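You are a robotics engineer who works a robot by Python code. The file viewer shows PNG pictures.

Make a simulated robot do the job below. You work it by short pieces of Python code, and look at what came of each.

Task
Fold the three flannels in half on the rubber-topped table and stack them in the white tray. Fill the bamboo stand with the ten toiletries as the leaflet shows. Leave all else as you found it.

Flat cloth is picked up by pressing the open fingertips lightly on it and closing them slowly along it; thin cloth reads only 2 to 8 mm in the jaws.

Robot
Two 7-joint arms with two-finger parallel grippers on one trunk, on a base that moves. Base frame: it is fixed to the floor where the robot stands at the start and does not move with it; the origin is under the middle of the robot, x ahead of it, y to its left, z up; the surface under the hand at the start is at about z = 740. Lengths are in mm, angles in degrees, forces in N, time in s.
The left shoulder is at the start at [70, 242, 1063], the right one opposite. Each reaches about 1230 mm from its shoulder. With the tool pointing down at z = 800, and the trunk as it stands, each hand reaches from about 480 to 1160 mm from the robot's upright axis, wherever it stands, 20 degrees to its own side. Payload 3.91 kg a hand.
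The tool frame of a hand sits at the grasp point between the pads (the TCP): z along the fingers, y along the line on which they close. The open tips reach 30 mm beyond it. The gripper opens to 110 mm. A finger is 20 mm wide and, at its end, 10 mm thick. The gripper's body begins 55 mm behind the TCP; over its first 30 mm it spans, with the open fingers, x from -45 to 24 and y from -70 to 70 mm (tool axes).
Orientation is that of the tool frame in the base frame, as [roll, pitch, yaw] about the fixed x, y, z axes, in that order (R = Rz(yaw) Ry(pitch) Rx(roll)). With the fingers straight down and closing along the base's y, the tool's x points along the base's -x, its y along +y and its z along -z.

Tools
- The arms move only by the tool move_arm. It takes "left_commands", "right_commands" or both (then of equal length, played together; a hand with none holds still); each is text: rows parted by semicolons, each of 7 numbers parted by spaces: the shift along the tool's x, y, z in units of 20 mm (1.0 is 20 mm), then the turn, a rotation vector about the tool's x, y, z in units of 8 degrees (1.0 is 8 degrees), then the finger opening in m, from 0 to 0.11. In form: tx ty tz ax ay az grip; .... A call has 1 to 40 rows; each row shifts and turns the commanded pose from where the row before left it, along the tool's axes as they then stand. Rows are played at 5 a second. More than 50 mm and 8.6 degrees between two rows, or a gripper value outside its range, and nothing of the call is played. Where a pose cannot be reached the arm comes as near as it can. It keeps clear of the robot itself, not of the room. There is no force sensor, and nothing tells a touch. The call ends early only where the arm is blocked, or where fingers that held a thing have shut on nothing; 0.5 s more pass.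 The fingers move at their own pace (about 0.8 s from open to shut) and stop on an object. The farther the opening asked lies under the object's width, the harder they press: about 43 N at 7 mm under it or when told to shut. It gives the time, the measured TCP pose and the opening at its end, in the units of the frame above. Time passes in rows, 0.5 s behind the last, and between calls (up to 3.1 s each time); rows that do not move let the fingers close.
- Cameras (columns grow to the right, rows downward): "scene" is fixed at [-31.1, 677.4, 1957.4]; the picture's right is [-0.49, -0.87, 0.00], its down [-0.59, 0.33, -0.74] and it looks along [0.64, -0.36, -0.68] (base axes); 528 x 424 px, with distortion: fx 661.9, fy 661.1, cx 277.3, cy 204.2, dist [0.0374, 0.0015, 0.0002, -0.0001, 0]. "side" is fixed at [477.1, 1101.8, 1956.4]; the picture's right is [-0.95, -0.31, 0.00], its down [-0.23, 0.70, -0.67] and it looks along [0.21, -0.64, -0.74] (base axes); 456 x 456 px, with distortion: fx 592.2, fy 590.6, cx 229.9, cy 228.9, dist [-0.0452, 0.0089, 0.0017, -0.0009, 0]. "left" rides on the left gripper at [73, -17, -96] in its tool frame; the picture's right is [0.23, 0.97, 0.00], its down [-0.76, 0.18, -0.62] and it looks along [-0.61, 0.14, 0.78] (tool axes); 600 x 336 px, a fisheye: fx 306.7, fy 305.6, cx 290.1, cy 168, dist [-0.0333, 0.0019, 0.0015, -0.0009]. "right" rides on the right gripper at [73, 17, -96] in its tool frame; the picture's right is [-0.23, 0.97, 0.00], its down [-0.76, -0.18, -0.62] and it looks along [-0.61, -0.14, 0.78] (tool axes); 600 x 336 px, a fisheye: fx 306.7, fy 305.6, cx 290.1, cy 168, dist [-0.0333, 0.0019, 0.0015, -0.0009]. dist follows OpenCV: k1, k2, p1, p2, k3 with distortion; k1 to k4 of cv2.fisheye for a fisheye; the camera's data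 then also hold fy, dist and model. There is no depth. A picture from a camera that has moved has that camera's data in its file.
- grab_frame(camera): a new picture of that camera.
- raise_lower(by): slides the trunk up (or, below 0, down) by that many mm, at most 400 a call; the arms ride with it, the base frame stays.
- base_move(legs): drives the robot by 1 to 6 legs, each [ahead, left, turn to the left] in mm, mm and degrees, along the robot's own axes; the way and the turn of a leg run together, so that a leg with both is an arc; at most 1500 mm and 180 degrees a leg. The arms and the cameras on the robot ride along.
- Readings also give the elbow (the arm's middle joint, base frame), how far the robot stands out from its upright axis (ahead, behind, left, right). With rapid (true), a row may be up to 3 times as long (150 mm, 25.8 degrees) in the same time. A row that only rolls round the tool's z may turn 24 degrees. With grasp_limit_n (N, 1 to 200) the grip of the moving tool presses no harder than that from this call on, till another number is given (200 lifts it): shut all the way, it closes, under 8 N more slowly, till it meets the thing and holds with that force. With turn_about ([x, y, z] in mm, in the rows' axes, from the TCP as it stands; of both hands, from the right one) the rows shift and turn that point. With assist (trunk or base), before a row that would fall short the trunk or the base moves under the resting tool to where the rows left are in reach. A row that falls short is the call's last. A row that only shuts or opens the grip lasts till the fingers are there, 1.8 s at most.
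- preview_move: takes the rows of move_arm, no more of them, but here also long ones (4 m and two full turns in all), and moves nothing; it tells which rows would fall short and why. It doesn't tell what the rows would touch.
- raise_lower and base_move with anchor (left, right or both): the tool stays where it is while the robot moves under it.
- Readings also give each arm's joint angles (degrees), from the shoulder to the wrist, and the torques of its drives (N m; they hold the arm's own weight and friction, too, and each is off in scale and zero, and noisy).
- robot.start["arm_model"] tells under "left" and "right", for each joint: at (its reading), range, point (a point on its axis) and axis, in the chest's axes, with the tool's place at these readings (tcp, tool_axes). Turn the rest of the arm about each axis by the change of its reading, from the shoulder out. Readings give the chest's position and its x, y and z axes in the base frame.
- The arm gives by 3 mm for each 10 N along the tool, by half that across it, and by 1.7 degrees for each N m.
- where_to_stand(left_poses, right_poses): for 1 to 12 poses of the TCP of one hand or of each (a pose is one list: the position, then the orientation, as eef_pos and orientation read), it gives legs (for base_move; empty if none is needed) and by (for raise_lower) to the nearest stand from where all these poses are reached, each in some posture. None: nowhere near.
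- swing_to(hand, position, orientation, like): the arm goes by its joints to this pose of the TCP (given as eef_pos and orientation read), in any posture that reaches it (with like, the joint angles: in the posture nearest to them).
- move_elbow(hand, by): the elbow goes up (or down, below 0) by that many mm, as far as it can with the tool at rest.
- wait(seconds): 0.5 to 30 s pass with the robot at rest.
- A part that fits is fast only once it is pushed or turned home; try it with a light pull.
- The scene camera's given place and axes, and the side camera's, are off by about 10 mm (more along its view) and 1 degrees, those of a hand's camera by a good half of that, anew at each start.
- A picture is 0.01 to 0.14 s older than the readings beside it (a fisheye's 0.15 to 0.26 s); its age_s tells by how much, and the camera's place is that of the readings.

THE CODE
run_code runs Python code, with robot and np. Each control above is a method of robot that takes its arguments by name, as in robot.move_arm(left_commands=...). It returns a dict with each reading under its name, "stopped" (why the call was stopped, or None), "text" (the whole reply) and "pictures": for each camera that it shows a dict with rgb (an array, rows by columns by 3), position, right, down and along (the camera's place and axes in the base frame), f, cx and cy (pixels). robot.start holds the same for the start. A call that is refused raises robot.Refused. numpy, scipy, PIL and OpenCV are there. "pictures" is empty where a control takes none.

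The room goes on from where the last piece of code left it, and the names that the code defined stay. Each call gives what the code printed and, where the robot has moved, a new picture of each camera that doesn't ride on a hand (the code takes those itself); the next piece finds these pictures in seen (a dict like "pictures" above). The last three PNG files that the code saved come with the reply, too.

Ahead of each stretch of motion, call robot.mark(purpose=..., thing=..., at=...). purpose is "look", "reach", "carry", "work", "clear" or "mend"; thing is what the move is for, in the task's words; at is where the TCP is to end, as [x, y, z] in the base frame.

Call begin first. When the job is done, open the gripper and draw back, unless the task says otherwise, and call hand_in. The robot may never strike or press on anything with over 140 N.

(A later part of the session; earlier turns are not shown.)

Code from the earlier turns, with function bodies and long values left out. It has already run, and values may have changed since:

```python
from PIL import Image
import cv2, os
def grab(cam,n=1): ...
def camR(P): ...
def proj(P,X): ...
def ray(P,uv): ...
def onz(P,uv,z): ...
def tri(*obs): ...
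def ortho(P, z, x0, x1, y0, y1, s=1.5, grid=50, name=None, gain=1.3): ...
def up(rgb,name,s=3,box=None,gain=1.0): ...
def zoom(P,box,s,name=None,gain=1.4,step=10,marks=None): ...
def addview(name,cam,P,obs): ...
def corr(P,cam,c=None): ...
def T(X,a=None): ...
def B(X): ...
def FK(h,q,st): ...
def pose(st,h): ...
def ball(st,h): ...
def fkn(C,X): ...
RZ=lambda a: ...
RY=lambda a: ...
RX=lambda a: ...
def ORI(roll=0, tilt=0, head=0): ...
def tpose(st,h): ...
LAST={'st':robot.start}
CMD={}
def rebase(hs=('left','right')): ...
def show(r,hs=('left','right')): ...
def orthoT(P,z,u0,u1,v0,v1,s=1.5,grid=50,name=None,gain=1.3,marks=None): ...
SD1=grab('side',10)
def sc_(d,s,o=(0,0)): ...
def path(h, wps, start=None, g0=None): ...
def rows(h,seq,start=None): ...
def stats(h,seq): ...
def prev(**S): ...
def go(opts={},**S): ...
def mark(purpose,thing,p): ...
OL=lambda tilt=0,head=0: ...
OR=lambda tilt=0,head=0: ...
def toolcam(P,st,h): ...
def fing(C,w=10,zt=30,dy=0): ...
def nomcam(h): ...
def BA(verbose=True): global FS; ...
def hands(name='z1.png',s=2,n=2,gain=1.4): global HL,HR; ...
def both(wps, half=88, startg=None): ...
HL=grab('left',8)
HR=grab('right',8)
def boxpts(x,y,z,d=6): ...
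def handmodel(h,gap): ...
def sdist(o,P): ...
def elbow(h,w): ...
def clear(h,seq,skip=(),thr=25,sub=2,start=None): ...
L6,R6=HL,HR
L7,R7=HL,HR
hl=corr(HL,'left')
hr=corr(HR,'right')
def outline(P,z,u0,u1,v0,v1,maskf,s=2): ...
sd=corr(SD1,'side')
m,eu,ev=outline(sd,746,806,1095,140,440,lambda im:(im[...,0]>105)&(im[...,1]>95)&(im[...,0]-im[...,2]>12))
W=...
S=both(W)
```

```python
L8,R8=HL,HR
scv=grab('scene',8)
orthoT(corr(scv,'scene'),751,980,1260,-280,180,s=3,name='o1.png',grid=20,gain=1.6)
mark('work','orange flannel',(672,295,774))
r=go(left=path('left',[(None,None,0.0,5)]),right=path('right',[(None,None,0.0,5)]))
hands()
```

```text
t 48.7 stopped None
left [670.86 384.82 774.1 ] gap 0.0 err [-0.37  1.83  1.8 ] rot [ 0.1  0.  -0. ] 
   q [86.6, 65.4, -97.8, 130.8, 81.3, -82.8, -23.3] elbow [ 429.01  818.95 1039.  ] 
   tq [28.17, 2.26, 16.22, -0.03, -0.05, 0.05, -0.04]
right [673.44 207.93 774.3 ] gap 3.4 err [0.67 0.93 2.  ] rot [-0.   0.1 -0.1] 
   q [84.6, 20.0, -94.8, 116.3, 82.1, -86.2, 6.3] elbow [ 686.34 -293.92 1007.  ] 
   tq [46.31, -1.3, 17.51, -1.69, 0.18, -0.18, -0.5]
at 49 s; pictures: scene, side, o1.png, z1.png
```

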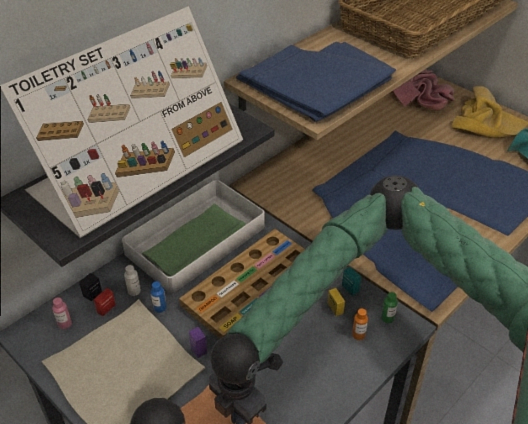

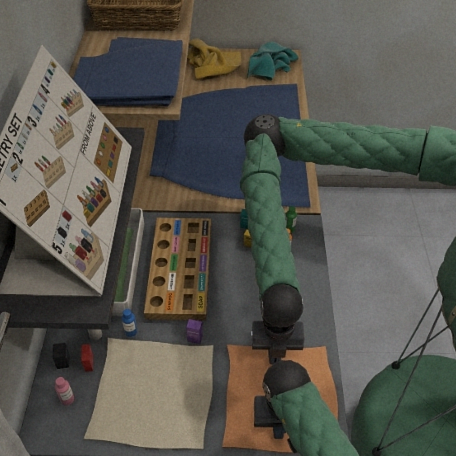

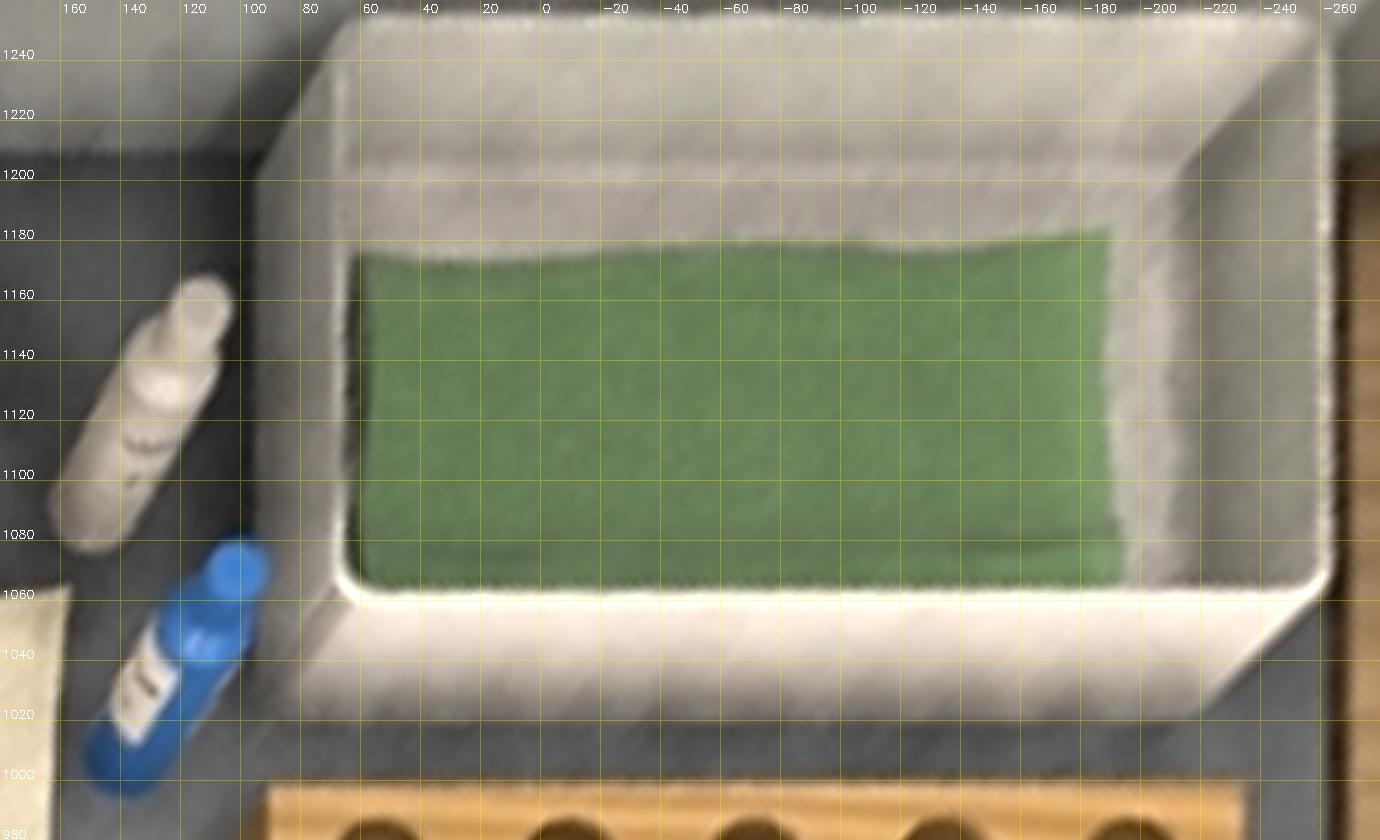

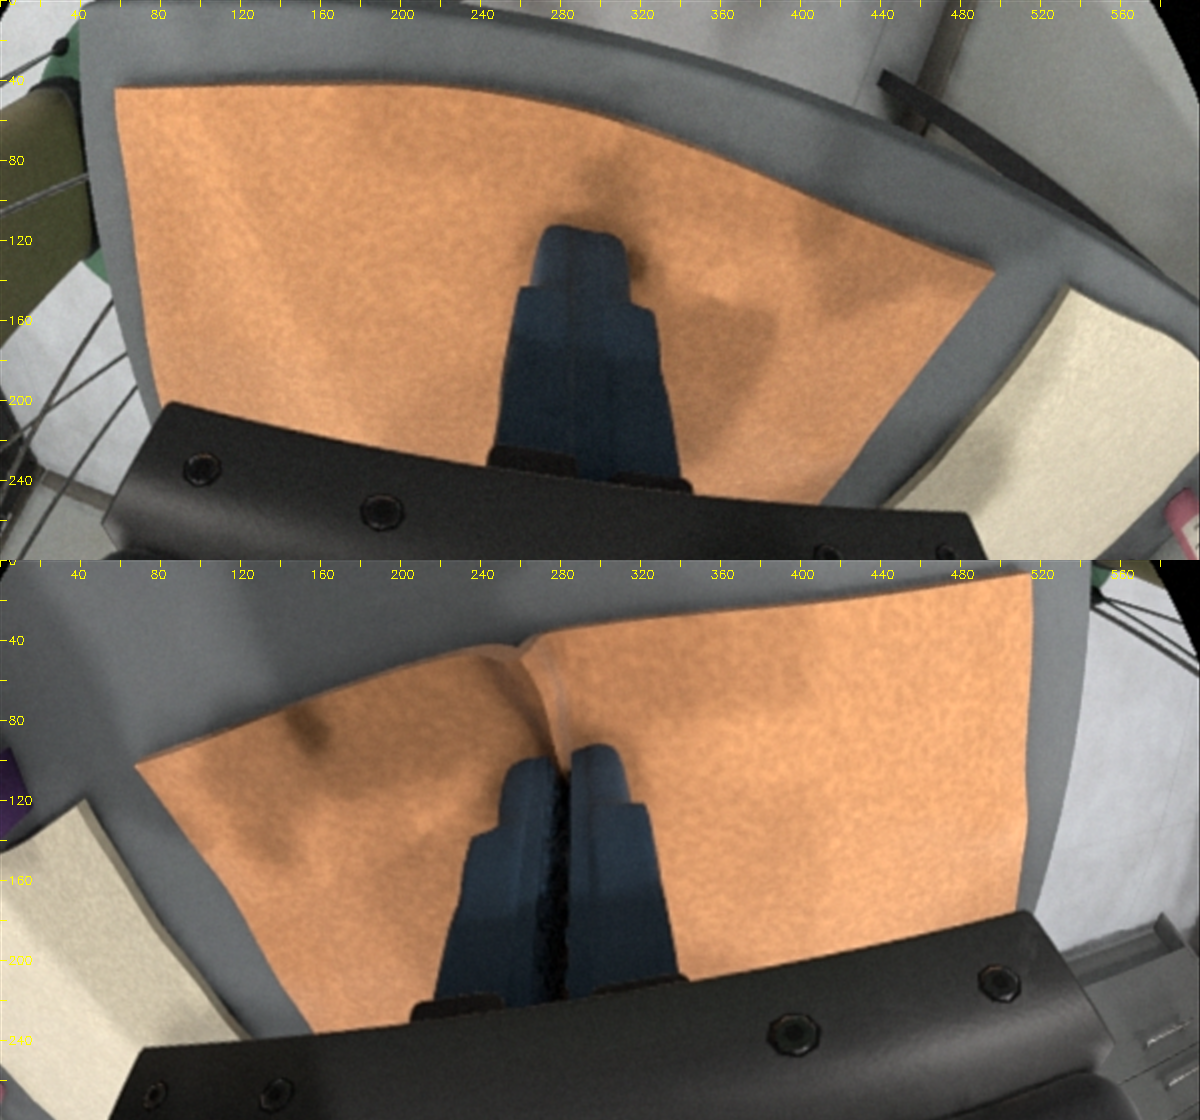

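```python
mark('mend','orange flannel',(671,383,773))
p=CMD['left'][0].copy()
sl=path('left',[(p+[0,-1,9],None,0.0,2),(p+[0,-1.5,11],None,0.042,3),(p+[0,-1.5,4],None,0.042,3),(p+[0,-1.5,-0.3],None,0.042,2)])
r=go(left=sl)
r=go(left=path('left',[(None,None,0.0,10)]))
hands()
```

```text
t 51.1 stopped None
left [670.37 383.2  774.1 ] gap 42.0 err [-0.86  1.7   2.1 ] rot [-0.1  0.2 -0. ] 
   q [86.2, 65.3, -97.4, 130.8, 81.4, -82.8, -23.2] elbow [ 429.97  818.67 1038.  ] 
   tq [27.7, 1.28, 16.14, 0.06, -0.12, -0.06, 0.06]
t 60.0 stopped None
left [670.78 383.18 773.8 ] gap 7.0 err [-0.45  1.68  1.8 ] rot [0.1 0.  0.1] 
   q [86.1, 65.3, -97.3, 130.8, 81.1, -82.9, -23.1] elbow [ 429.97  818.67 1037.  ] 
   tq [27.76, 2.08, 15.18, -0.25, -0.25, -0.14, 0.06]
at 60 s; pictures: scene, side, z1.png
```

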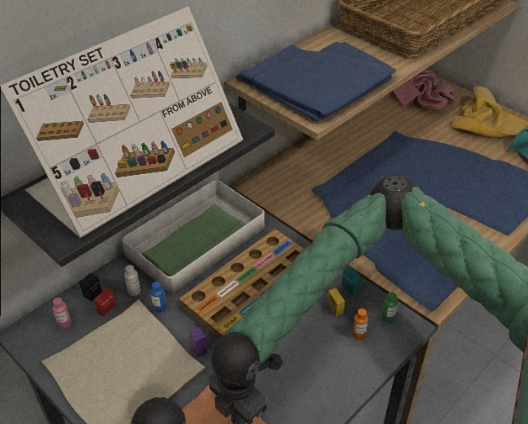

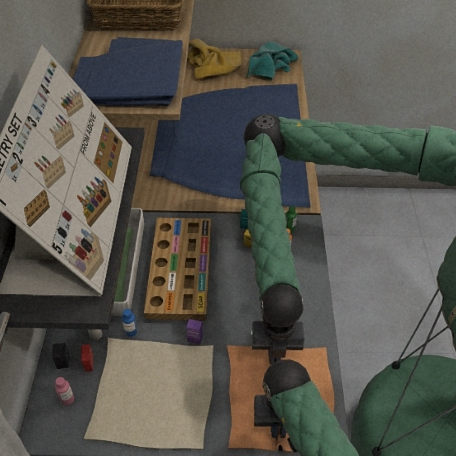

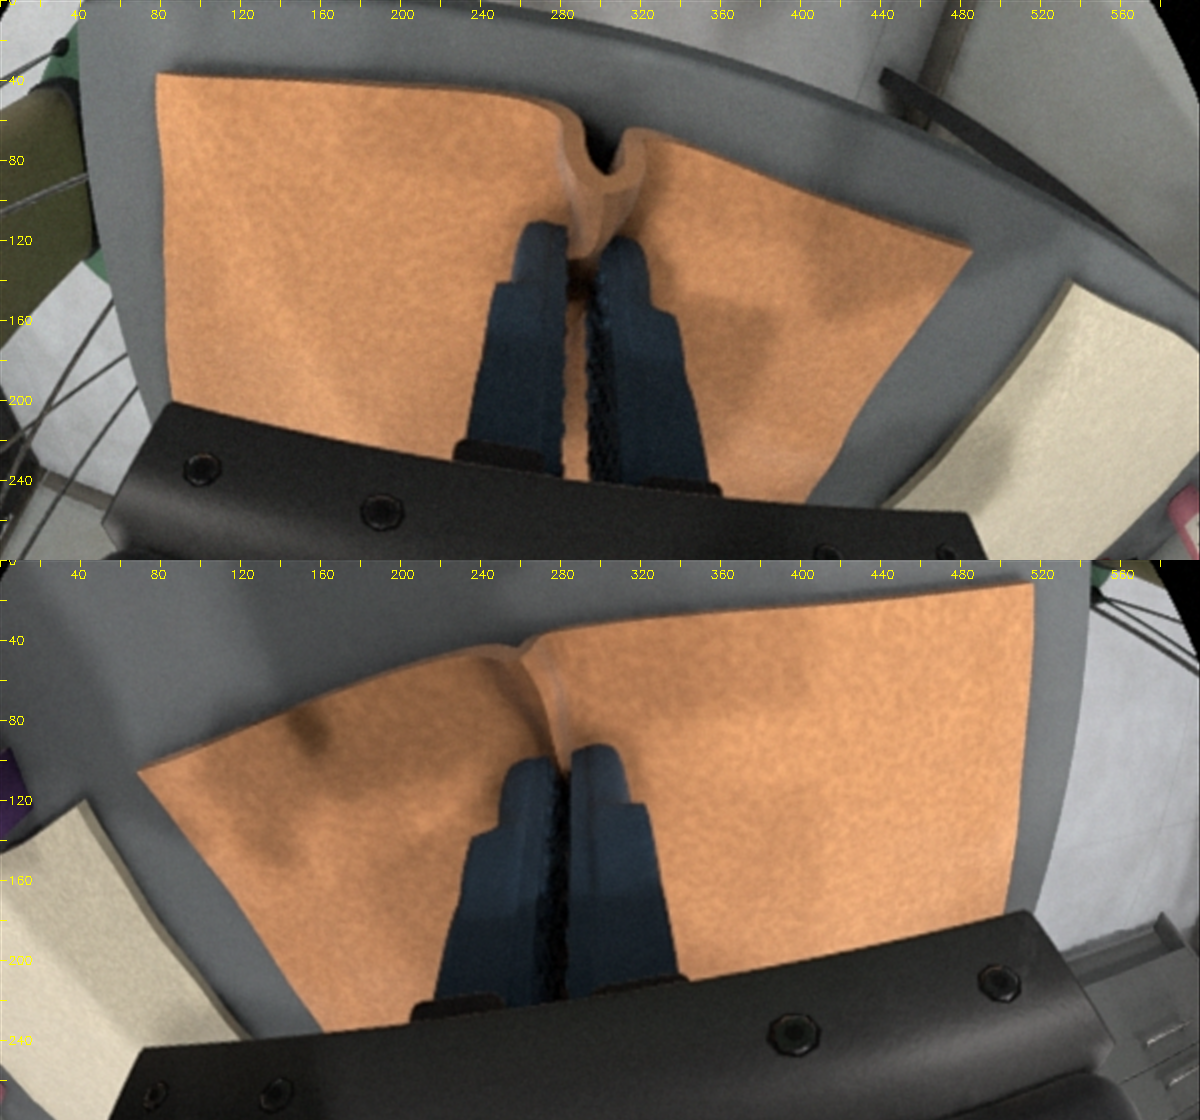

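```python
hl=corr(HL,'left');hr=corr(HR,'right')
print(T(onz(hl,[(78,37),(487,126)],746)),T(onz(hr,[(517,11),(69,105)],746)))
print(T(onz(corr(L8,'left'),[(55,44.5),(502.5,132)],746)),T(onz(corr(R8,'right'),[(524.5,7),(55.5,110.5)],746)))
S=both([((684,294,790),0,0.4,None,4),((728,292,842),0,0.2,None,4),((778,290,868),0,0,None,4)],half=87.3)
for h in S: clear(h,S[h],thr=30)
mark('work','orange flannel',(778,290,898))
r=go(**S)
hands()
```

```text
[[558.16 418.52 746.  ]
 [775.52 416.83 746.  ]] [[552.11 169.25 746.  ]
 [784.24 170.24 746.  ]]
[[540.97 416.37 746.  ]
 [790.7  417.8  746.  ]] [[546.36 166.81 746.  ]
 [795.84 169.63 746.  ]]
left wrist dist 510..609 finger-table 5@0
right wrist dist 618..699 finger-table 5@0
t 63.6 stopped None
left [777.76 376.99 898.8 ] gap 6.8 err [-0.24 -0.31  0.8 ] rot [-0.   0.1 -0. ] 
   q [96.0, 58.7, -92.8, 118.2, 93.3, -90.5, -30.4] elbow [ 482.5   785.05 1089.  ] 
   tq [35.43, -2.34, 19.43, -2.51, -0.18, -0.08, 0.01]
right [778.19 202.31 898.9 ] gap 3.4 err [ 0.19 -0.39  0.9 ] rot [ 0.1 -0.1 -0. ] 
   q [92.4, 20.2, -88.6, 105.5, 92.1, -91.2, -4.9] elbow [ 688.26 -294.5  1081.  ] 
   tq [50.77, -1.9, 19.13, -4.64, 0.26, -0.2, -0.52]
at 64 s; pictures: scene, side, z1.png
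```

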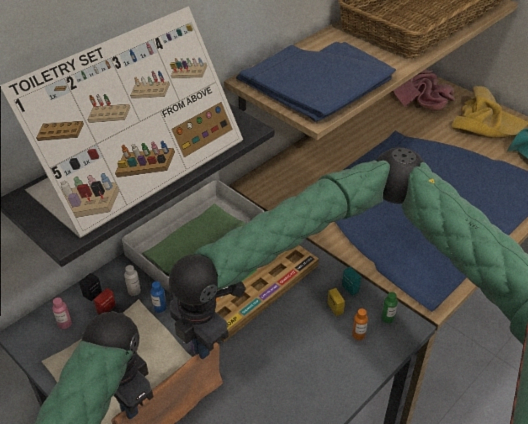

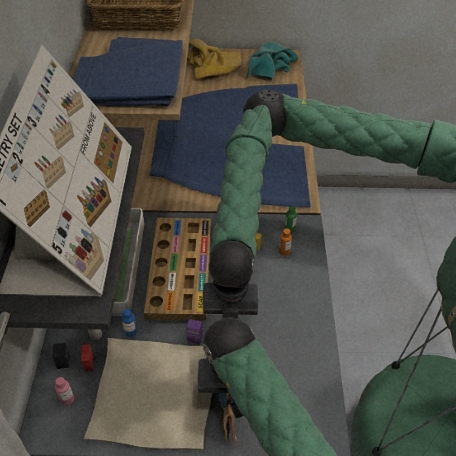

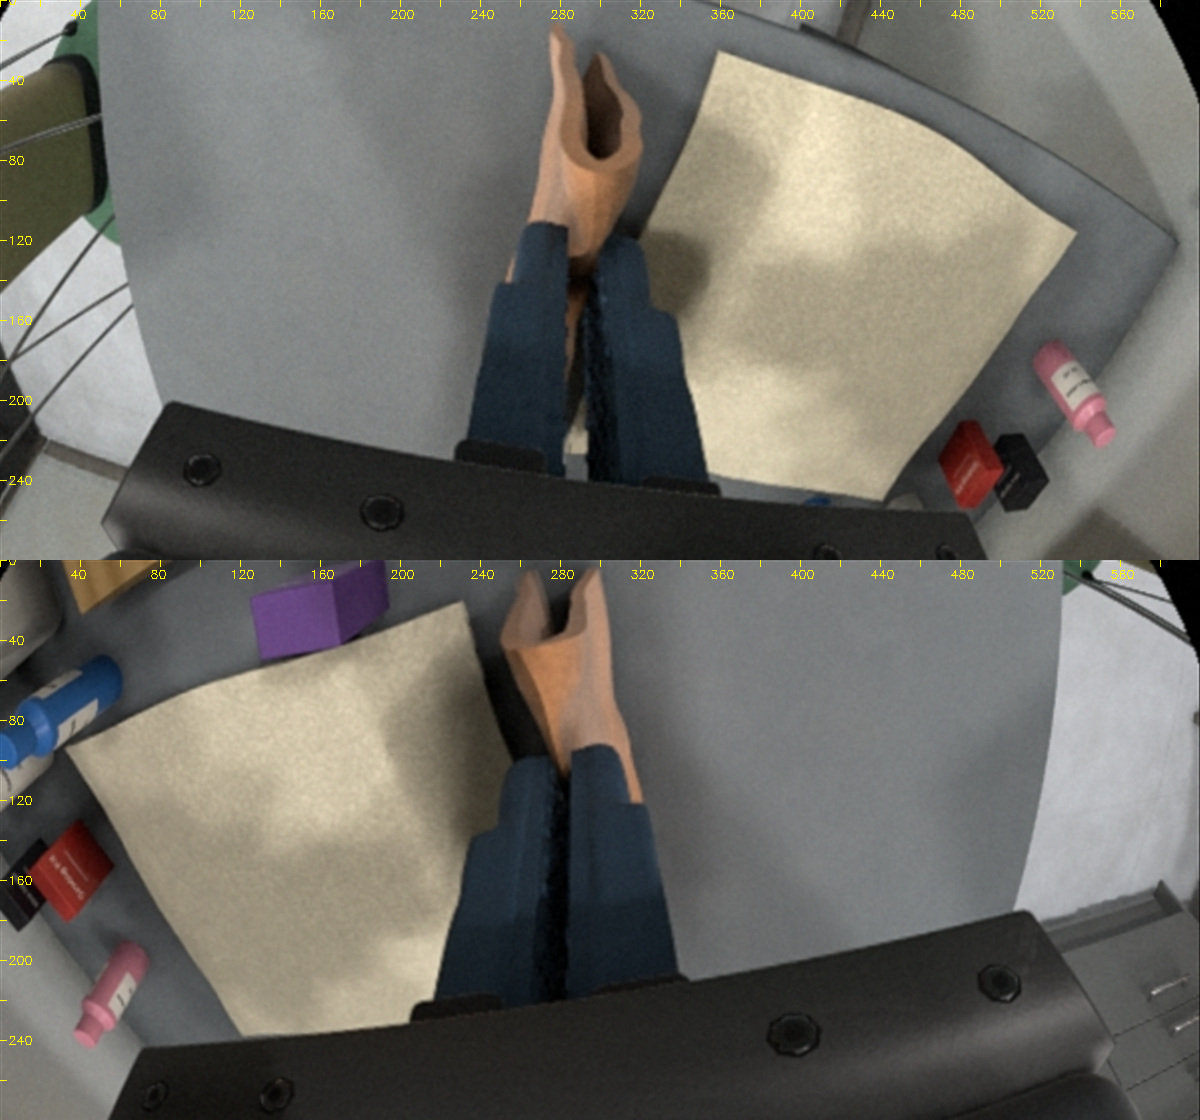

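```python
L9,R9=HL,HR
S=both([((754,290,854),2,0,None,3),((703,290,811),6,0,None,5),((643,290,754),10,0,None,6)],half=87.3)
for h in S: clear(h,S[h],thr=30)
mark('work','orange flannel',(638,290,783))
r=go(**S)
hands(n=4)
```

```text
left wrist dist 442..602 finger-table 9@13
right wrist dist 559..693 finger-table 9@13
t 67.4 stopped None
left [637.2  377.13 784.3 ] gap 6.8 err [-0.59 -0.17  0.76] rot [0.1 0.1 0.1] 
   q [86.2, 68.4, -97.7, 139.1, 70.4, -80.7, -17.1] elbow [ 403.65  831.83 1038.  ] 
   tq [27.1, 1.85, 16.02, 0.51, -0.15, -0.16, 0.0]
right [638.05 202.11 784.4 ] gap 3.4 err [ 0.26 -0.59  0.86] rot [ 0.1 -0.  -0.2] 
   q [86.9, 19.7, -97.2, 124.2, 72.8, -87.4, 15.8] elbow [ 688.45 -290.38 1026.  ] 
   tq [44.81, -1.98, 16.83, -2.39, 0.14, -0.2, -0.5]
at 67 s; pictures: scene, side, z1.png
```

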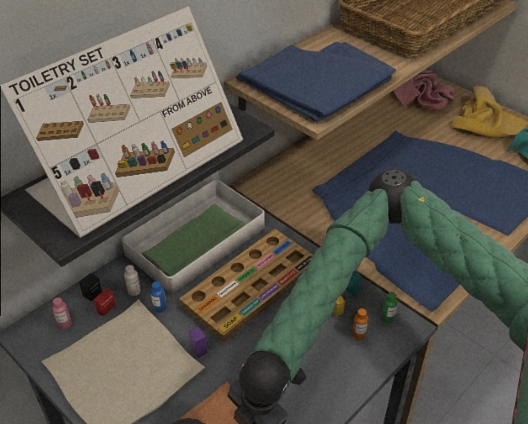

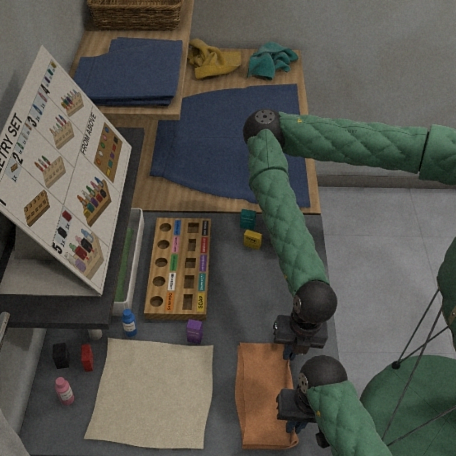

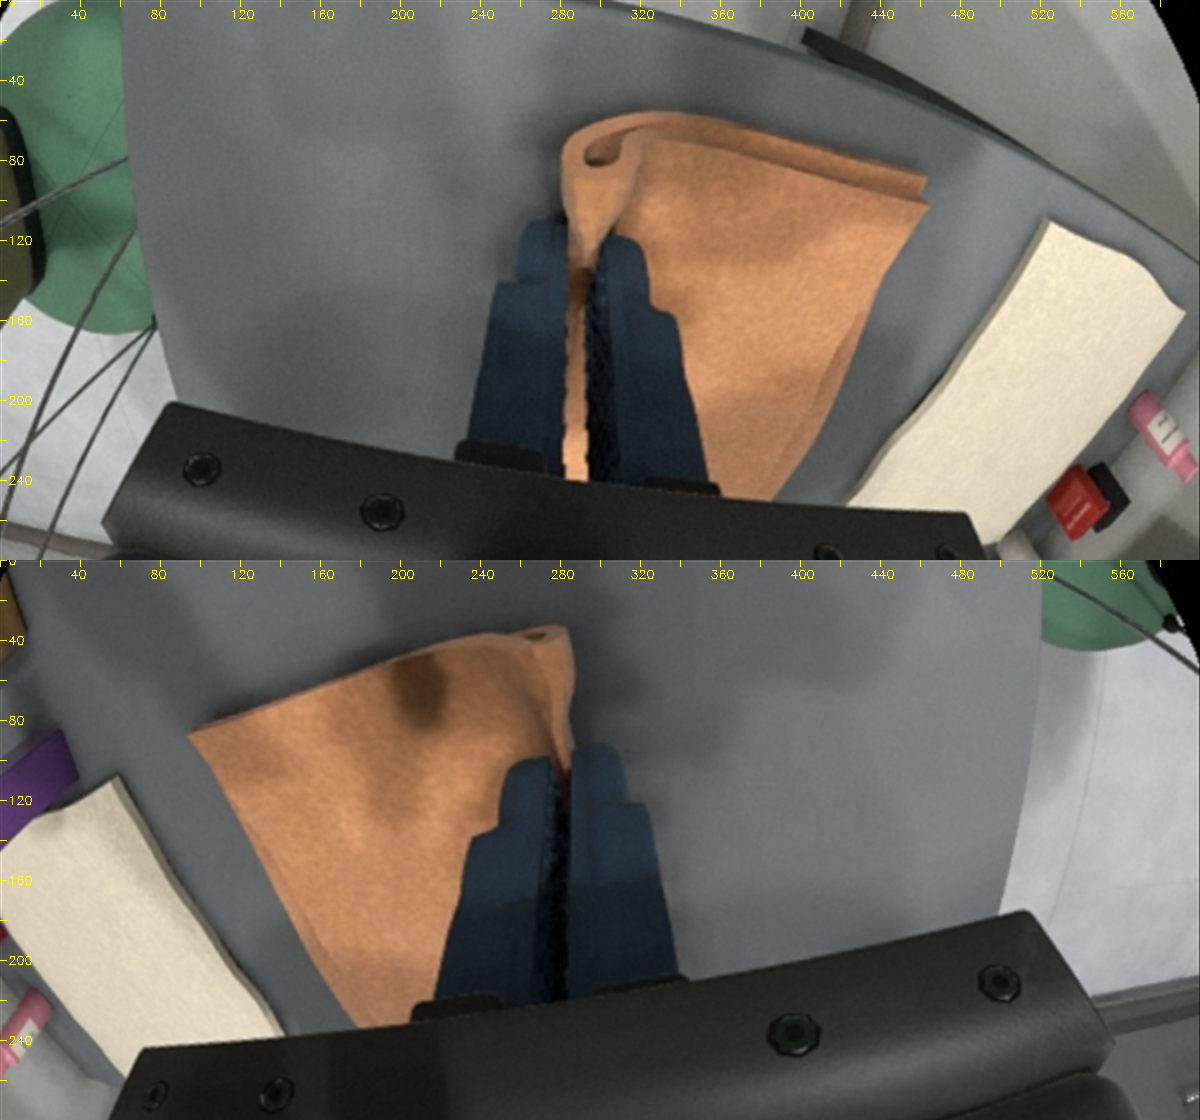

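```python
def handmodel(h,gap):
    g=gap/2;M={}
    f=[boxpts((-10,10),(g,g+11),(8,30),4),boxpts((-10,10),(g,g+15),(-55,8),5)]
    f=np.vstack(f);M['finger']=(np.vstack([f,f*[1,-1,1]]),0)
    w=max(64,g+16)
    M['body']=(np.vstack([boxpts((-24,25),(-w,w),(-100,-55)),boxpts((-46,-24),(-30,30),(-110,-55))]),0)
    M['neck']=(np.array([[0,0,z] for z in(-115,-130,-150)],float),40)
    sg=-1 if h=='left' else 1
    M['cam']=(np.array([[82,19*sg,-107],[62,12*sg,-118],[45,8*sg,-128.]]),20)
    M['ball']=(np.array([[0,0,-190.]]),49)
    return M
hl=corr(HL,'left');hr=corr(HR,'right')
print(T(onz(hl,[(464,89),(465,102)],748)),T(onz(hr,[(94,87)],748)))
W1=[((700,278,830),14,0,None,4),((760,175,892),28,0,None,5),((825,15,920),44,0,None,6),((930,-55,928),58,0,None,5),((1045,-64,926),67,0,None,5),((1135,-64,903),68,0,None,4),((1181,-64,880),65,0,None,5)]
W2=[((1158,-64,856),57,0,None,4),((1112,-64,811),39,0,None,6),((1064,-64,762),13,0,None,7)]
W3=[((1067,-64,764),12,0,0.022,2),((1068,-64,790),23,0,0.022,4)]
S=both(W1+W2+W3,half=87.3)
for h in S: clear(h,S[h],thr=32)
prev(**both(W1,half=87.3));
```

```text
[[742.9  418.77 748.  ]
 [748.97 410.82 748.  ]] [758.18 165.86 748.  ]
left wrist dist 447..913 finger-trayF 6@54; finger-table 16@52; forearm-shelf 17@56; ball-shelf 19@56; body-shelf 31@26
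right wrist dist 506..856 finger-trayF 6@54; finger-table 16@52; forearm-wshelf 17@56; ball-shelf 19@56; forearm-shelf 21@56; ball-brR 27@52; body-shelf 31@26
left: 34 rows, max 31.2 mm 2.8 deg
right: 34 rows, max 31.2 mm 2.8 deg
every row is in reach
at 67 s; pictures: scene, side
```

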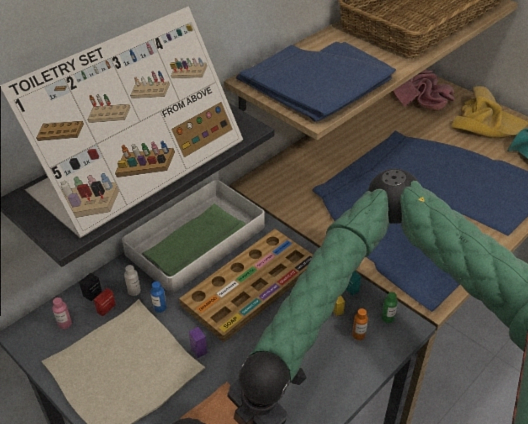

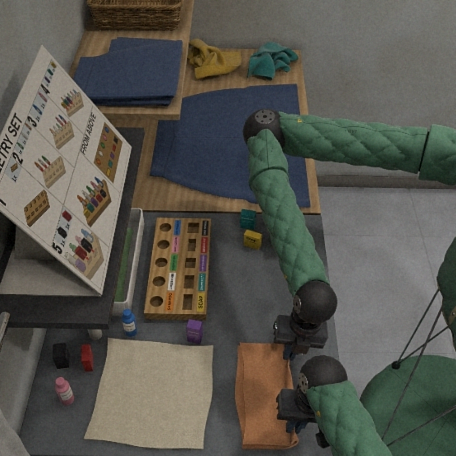

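```python
W1=[((700,278,830),14,0,None,4),((760,175,892),28,0,None,5),((825,15,920),44,0,None,6),((930,-55,928),58,0,None,5),((1045,-62,926),67,0,None,5),((1135,-62,903),68,0,None,4),((1181,-62,880),65,0,None,5)]
mark('carry','orange flannel',(1057,-62,791))
r=go(**both(W1,half=87.3))
hands(gain=1.8)
```

```text
t 75.2 stopped None
left [1154.     23.35  892.  ] gap 4.2 err [ 0.19 -1.95 -0.68] rot [ 0.  -0.1 -0. ] 
   q [90.8, 14.6, -99.5, 76.3, 25.9, -60.6, -3.4] elbow [ 702.96  442.72 1058.  ] 
   tq [56.23, 0.16, 19.5, -2.86, -0.94, -0.09, 0.04]
right [1153.49 -150.31  894.4 ] gap 3.1 err [-0.32 -1.01  1.72] rot [ 0.1 -0.3  0.1] 
   q [90.4, 41.7, -98.2, 87.4, 26.5, -46.2, -12.6] elbow [ 595.99 -475.56 1054.  ] 
   tq [53.19, -0.69, 20.48, -4.38, -0.63, 0.1, -0.48]
at 76 s; pictures: scene, side, z1.png
```

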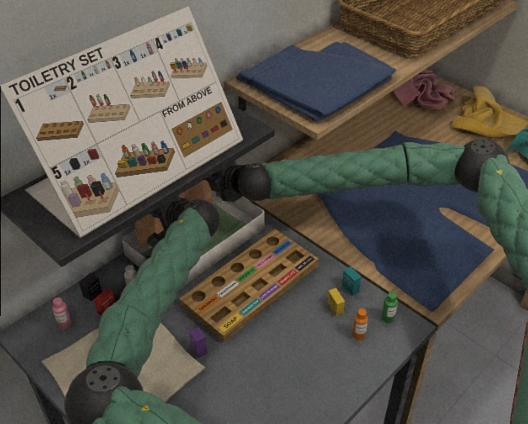

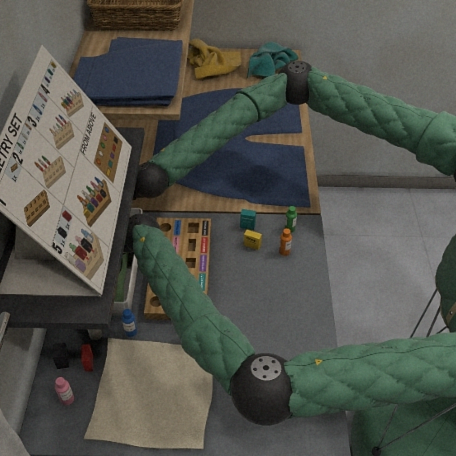

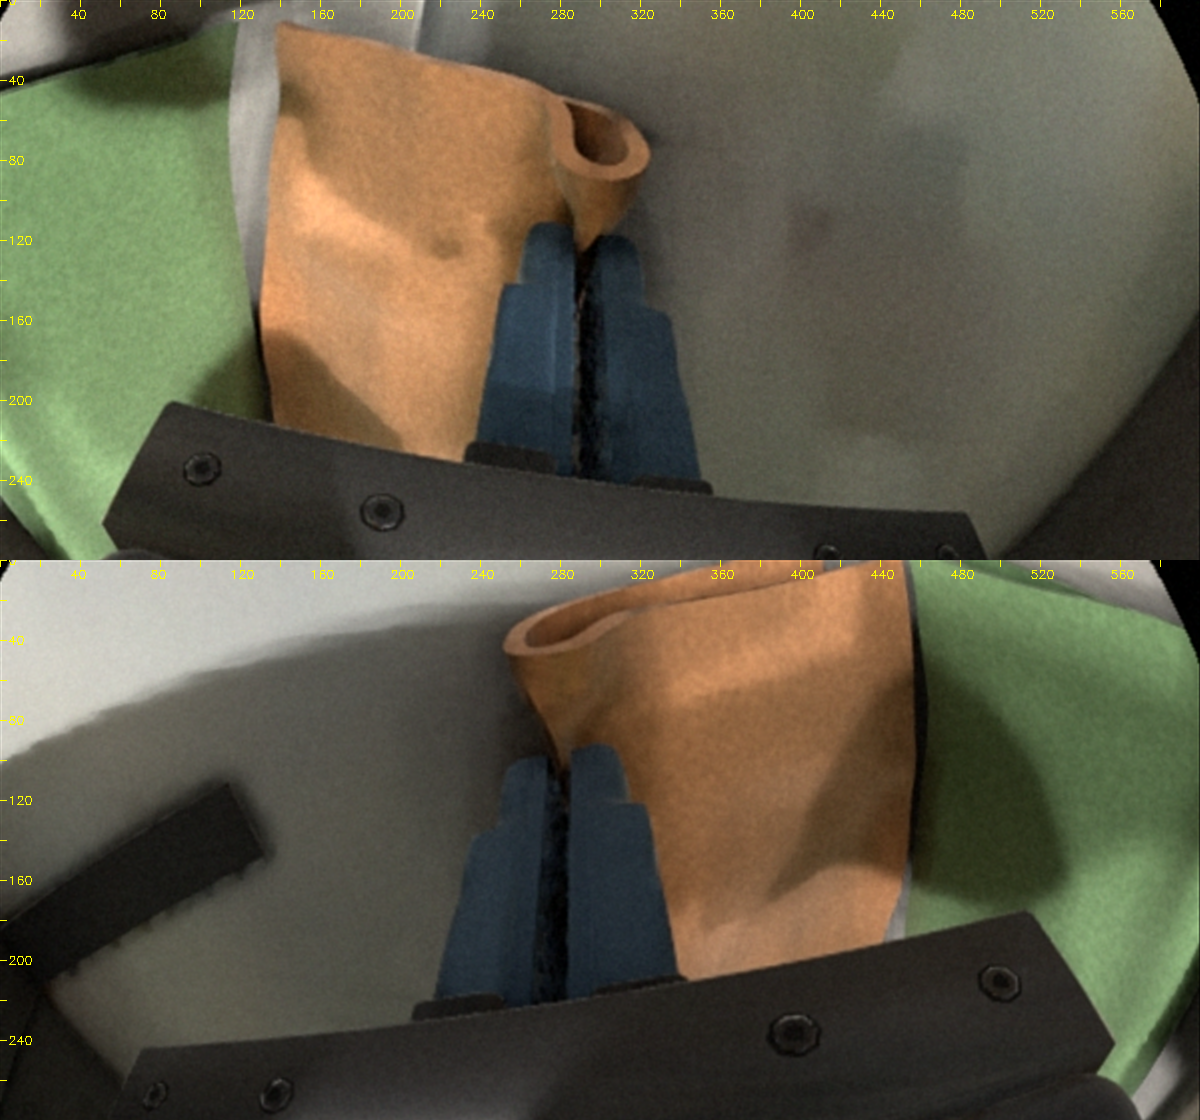

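```python
W2=[((1158,-62,857),57,0,None,4),((1112,-62,812),39,0,None,6),((1064,-62,763),14,0,None,7)]
r=go(**both(W2,half=87.3))
hands(gain=2.0)
hl=corr(HL,'left');hr=corr(HR,'right')
Image.fromarray(np.hstack([orthoT(hl,756,1010,1230,-40,110,s=4,grid=20,gain=2.2),orthoT(hr,756,1010,1230,-230,-80,s=4,grid=20,gain=2.2)])).save('o1.png')
```

```text
t 80.2 stopped None
left [1056.65   24.75  792.1 ] gap 4.0 err [-0.09 -0.55 -0.01] rot [ 0.1 -0.  -0.1] 
   q [86.3, 13.2, -92.6, 70.9, 75.0, -78.0, -30.2] elbow [ 703.99  428.83 1028.  ] 
   tq [54.59, 0.57, 18.41, -0.92, -0.1, -0.23, -0.01]
right [1056.8  -149.84  793.9 ] gap 3.1 err [ 0.05 -0.54  1.79] rot [0.2 0.  0. ] 
   q [93.0, 38.7, -102.8, 82.0, 83.3, -68.9, -44.5] elbow [ 612.12 -453.27 1079.  ] 
   tq [53.94, -1.43, 18.1, -5.14, 0.04, -0.06, -0.44]
at 80 s; pictures: scene, side, z1.png, o1.png
```

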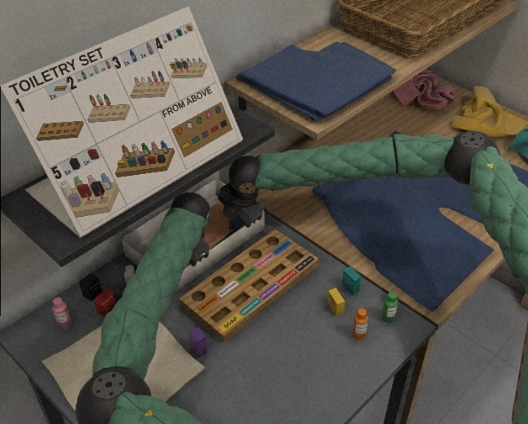

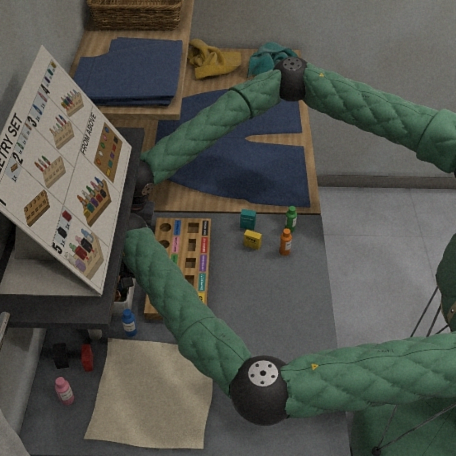

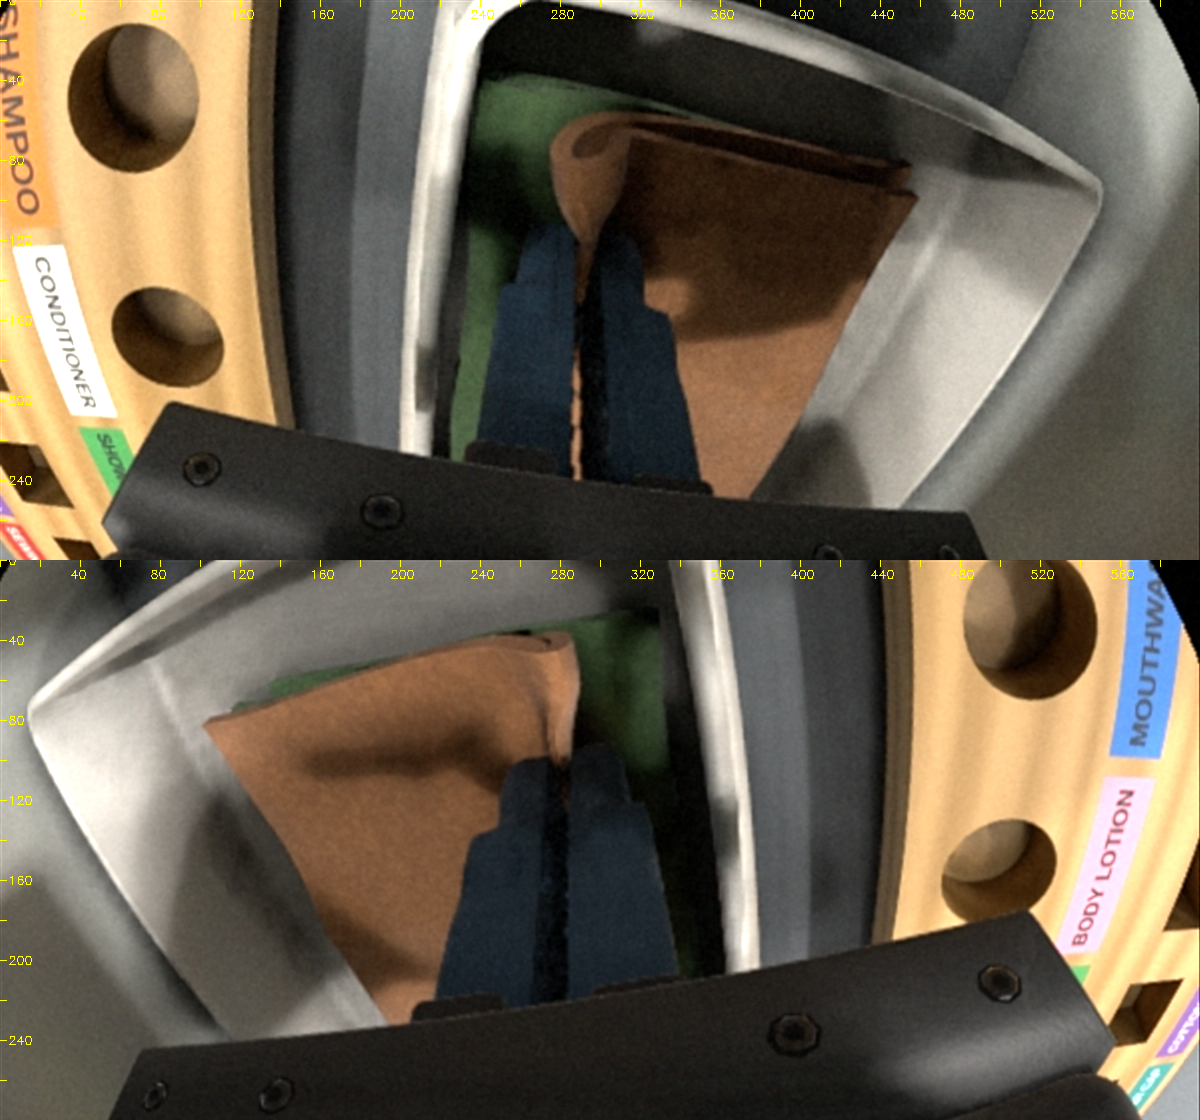

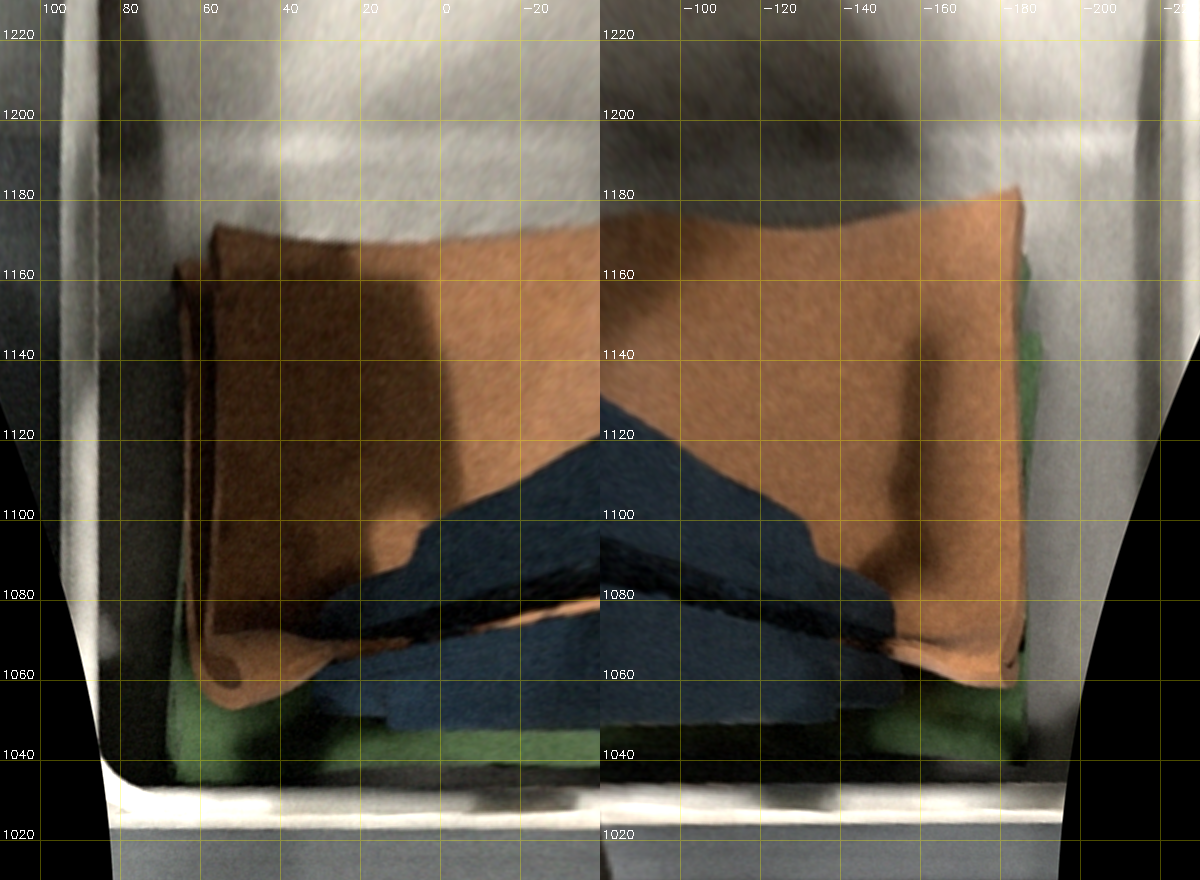

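```python
EOFF={'left':0,'right':0}
def elbow(h,w,off=None):
    st_=LAST['st'];sg=1 if h=='left' else -1
    s=T(np.array(st_['chest position'])+np.array([61.6,242.5*sg,1])@np.array(st_['chest axes']))
    d=np.linalg.norm(w-s);a=(542**2-498**2+d*d)/(2*d);rr=np.sqrt(max(542**2-a*a,1));n=(w-s)/d;c=s+a*n
    e1=np.cross([0,0,1],n)*sg;e1/=np.linalg.norm(e1);e2=np.cross(n,e1)*sg
    zt=0.55*w[2]+0.45*(s[2]-20)+10+(EOFF[h] if off is None else off);sn=np.clip((zt-c[2])/(rr*e2[2]),-1,1)
    return c+rr*(np.sqrt(1-sn*sn)*e1+sn*e2),d
def seteoff():
    for h in EOFF:
        p,R=tpose(LAST['st'],h);EOFF[h]=LAST['st'][h+'_elbow'][2]-elbow(h,p-190*R[:,2],0)[0][2]
    print('eoff',EOFF)
seteoff()
W3=[((1066,-62,765),14,0,0.022,2),((1068,-62,788),25,0,0.022,4),((1072,-62,815),37,0,0.022,3),((1025,-58,845),43,0,0.028,3),((900,20,855),28,0,0.038,4),((850,180,845),10,-2,0.044,5),((885,282,800),3,-3.5,0.044,5),((942,290,766),0,-3.7,0.044,4),((950,290.5,751),0,-3.7,0.044,3),((950,290.5,742.2),0,-3.7,0.044,3)]
S=both(W3,half=88)
for h in S: clear(h,S[h],thr=32)
prev(**S);
```

```text
eoff {'left': np.float64(11.106861038911461), 'right': np.float64(61.59747434270048)}
left wrist dist 637..900 finger-table -1@35; finger-trayF 3@2; forearm-shelf 22@1; ball-shelf 25@5
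right wrist dist 629..852 finger-table -1@35; forearm-wshelf 2@1; finger-trayF 3@2; finger-purple 11@24; forearm-shelf 18@1; ball-shelf 25@5; body-blue 29@35; body-purple 29@35; ball-brR 31@1
left: 36 rows, max 42.1 mm 4.0 deg
right: 36 rows, max 42.0 mm 4.0 deg
every row is in reach
at 80 s; pictures: scene, side
```

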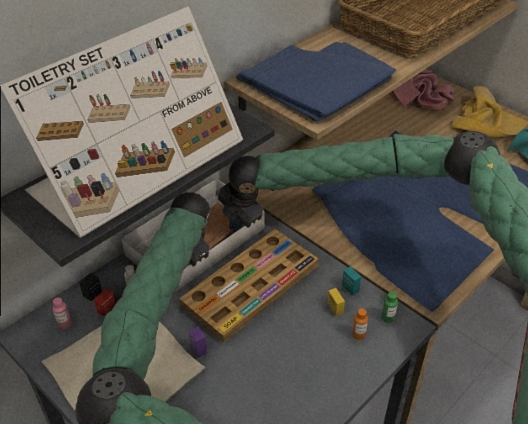

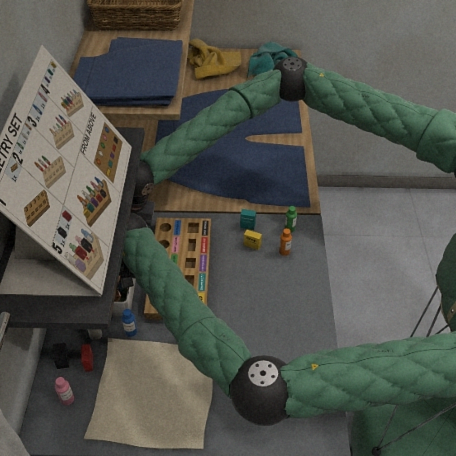

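```python
mark('clear','orange flannel',(1056,-62,815))
r=robot.move_elbow(hand='right',by=-90);show(r,('right',));seteoff()
W3=[((1066,-62,765),14,0,0.022,2),((1068,-62,788),24,0,0.022,4)]
S=both(W3,half=87.3)
for h in S: clear(h,S[h],thr=32)
r=go(**S)
hands(gain=2.0)
hl=corr(HL,'left');hr=corr(HR,'right')
Image.fromarray(np.hstack([orthoT(hl,757,1010,1230,-40,110,s=4,grid=20,gain=2.2),orthoT(hr,757,1010,1230,-230,-80,s=4,grid=20,gain=2.2)])).save('o1.png')
```

```text
t 81.7 stopped None
right [1056.43 -149.32  794.2 ] gap 3.1 err [-0.31 -0.02  2.09] rot [0.2 0.  0. ] 
   q [78.9, 39.0, -80.6, 82.1, 71.3, -80.3, -47.1] elbow [ 603.3  -454.78  986.  ] 
   tq [54.28, 2.36, 18.15, -1.45, 0.18, 0.0, -0.53]
eoff {'left': np.float64(12.726780342700522), 'right': np.float64(-32.11306965729955)}
left wrist dist 867..900 finger-trayF 4@2; finger-table 16@1; forearm-shelf 20@5; ball-shelf 23@5
right wrist dist 809..844 finger-trayF 4@2; finger-table 16@1; ball-shelf 23@5; forearm-shelf 26@1; forearm-wshelf 27@5; ball-brR 31@1
t 83.3 stopped None
left [1055.25   24.96  815.5 ] gap 22.1 err [-0.54 -0.34  0.09] rot [ 0.2  0.1 -0.1] 
   q [88.1, 15.3, -94.3, 77.1, 66.7, -74.2, -23.8] elbow [ 701.54  448.37 1045.  ] 
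   tq [54.84, 0.21, 19.72, -1.86, -0.48, 0.1, 0.06]
right [1055.3 -149.6  817.4] gap 22.1 err [-0.5  -0.3   1.99] rot [ 0.1 -0.1 -0.1] 
   q [78.9, 41.8, -80.1, 88.0, 63.7, -74.9, -42.7] elbow [ 588.71 -475.45  989.  ] 
   tq [52.0, 1.87, 19.31, -1.01, -0.13, 0.27, -0.5]
at 83 s; pictures: scene, side, z1.png, o1.png
```

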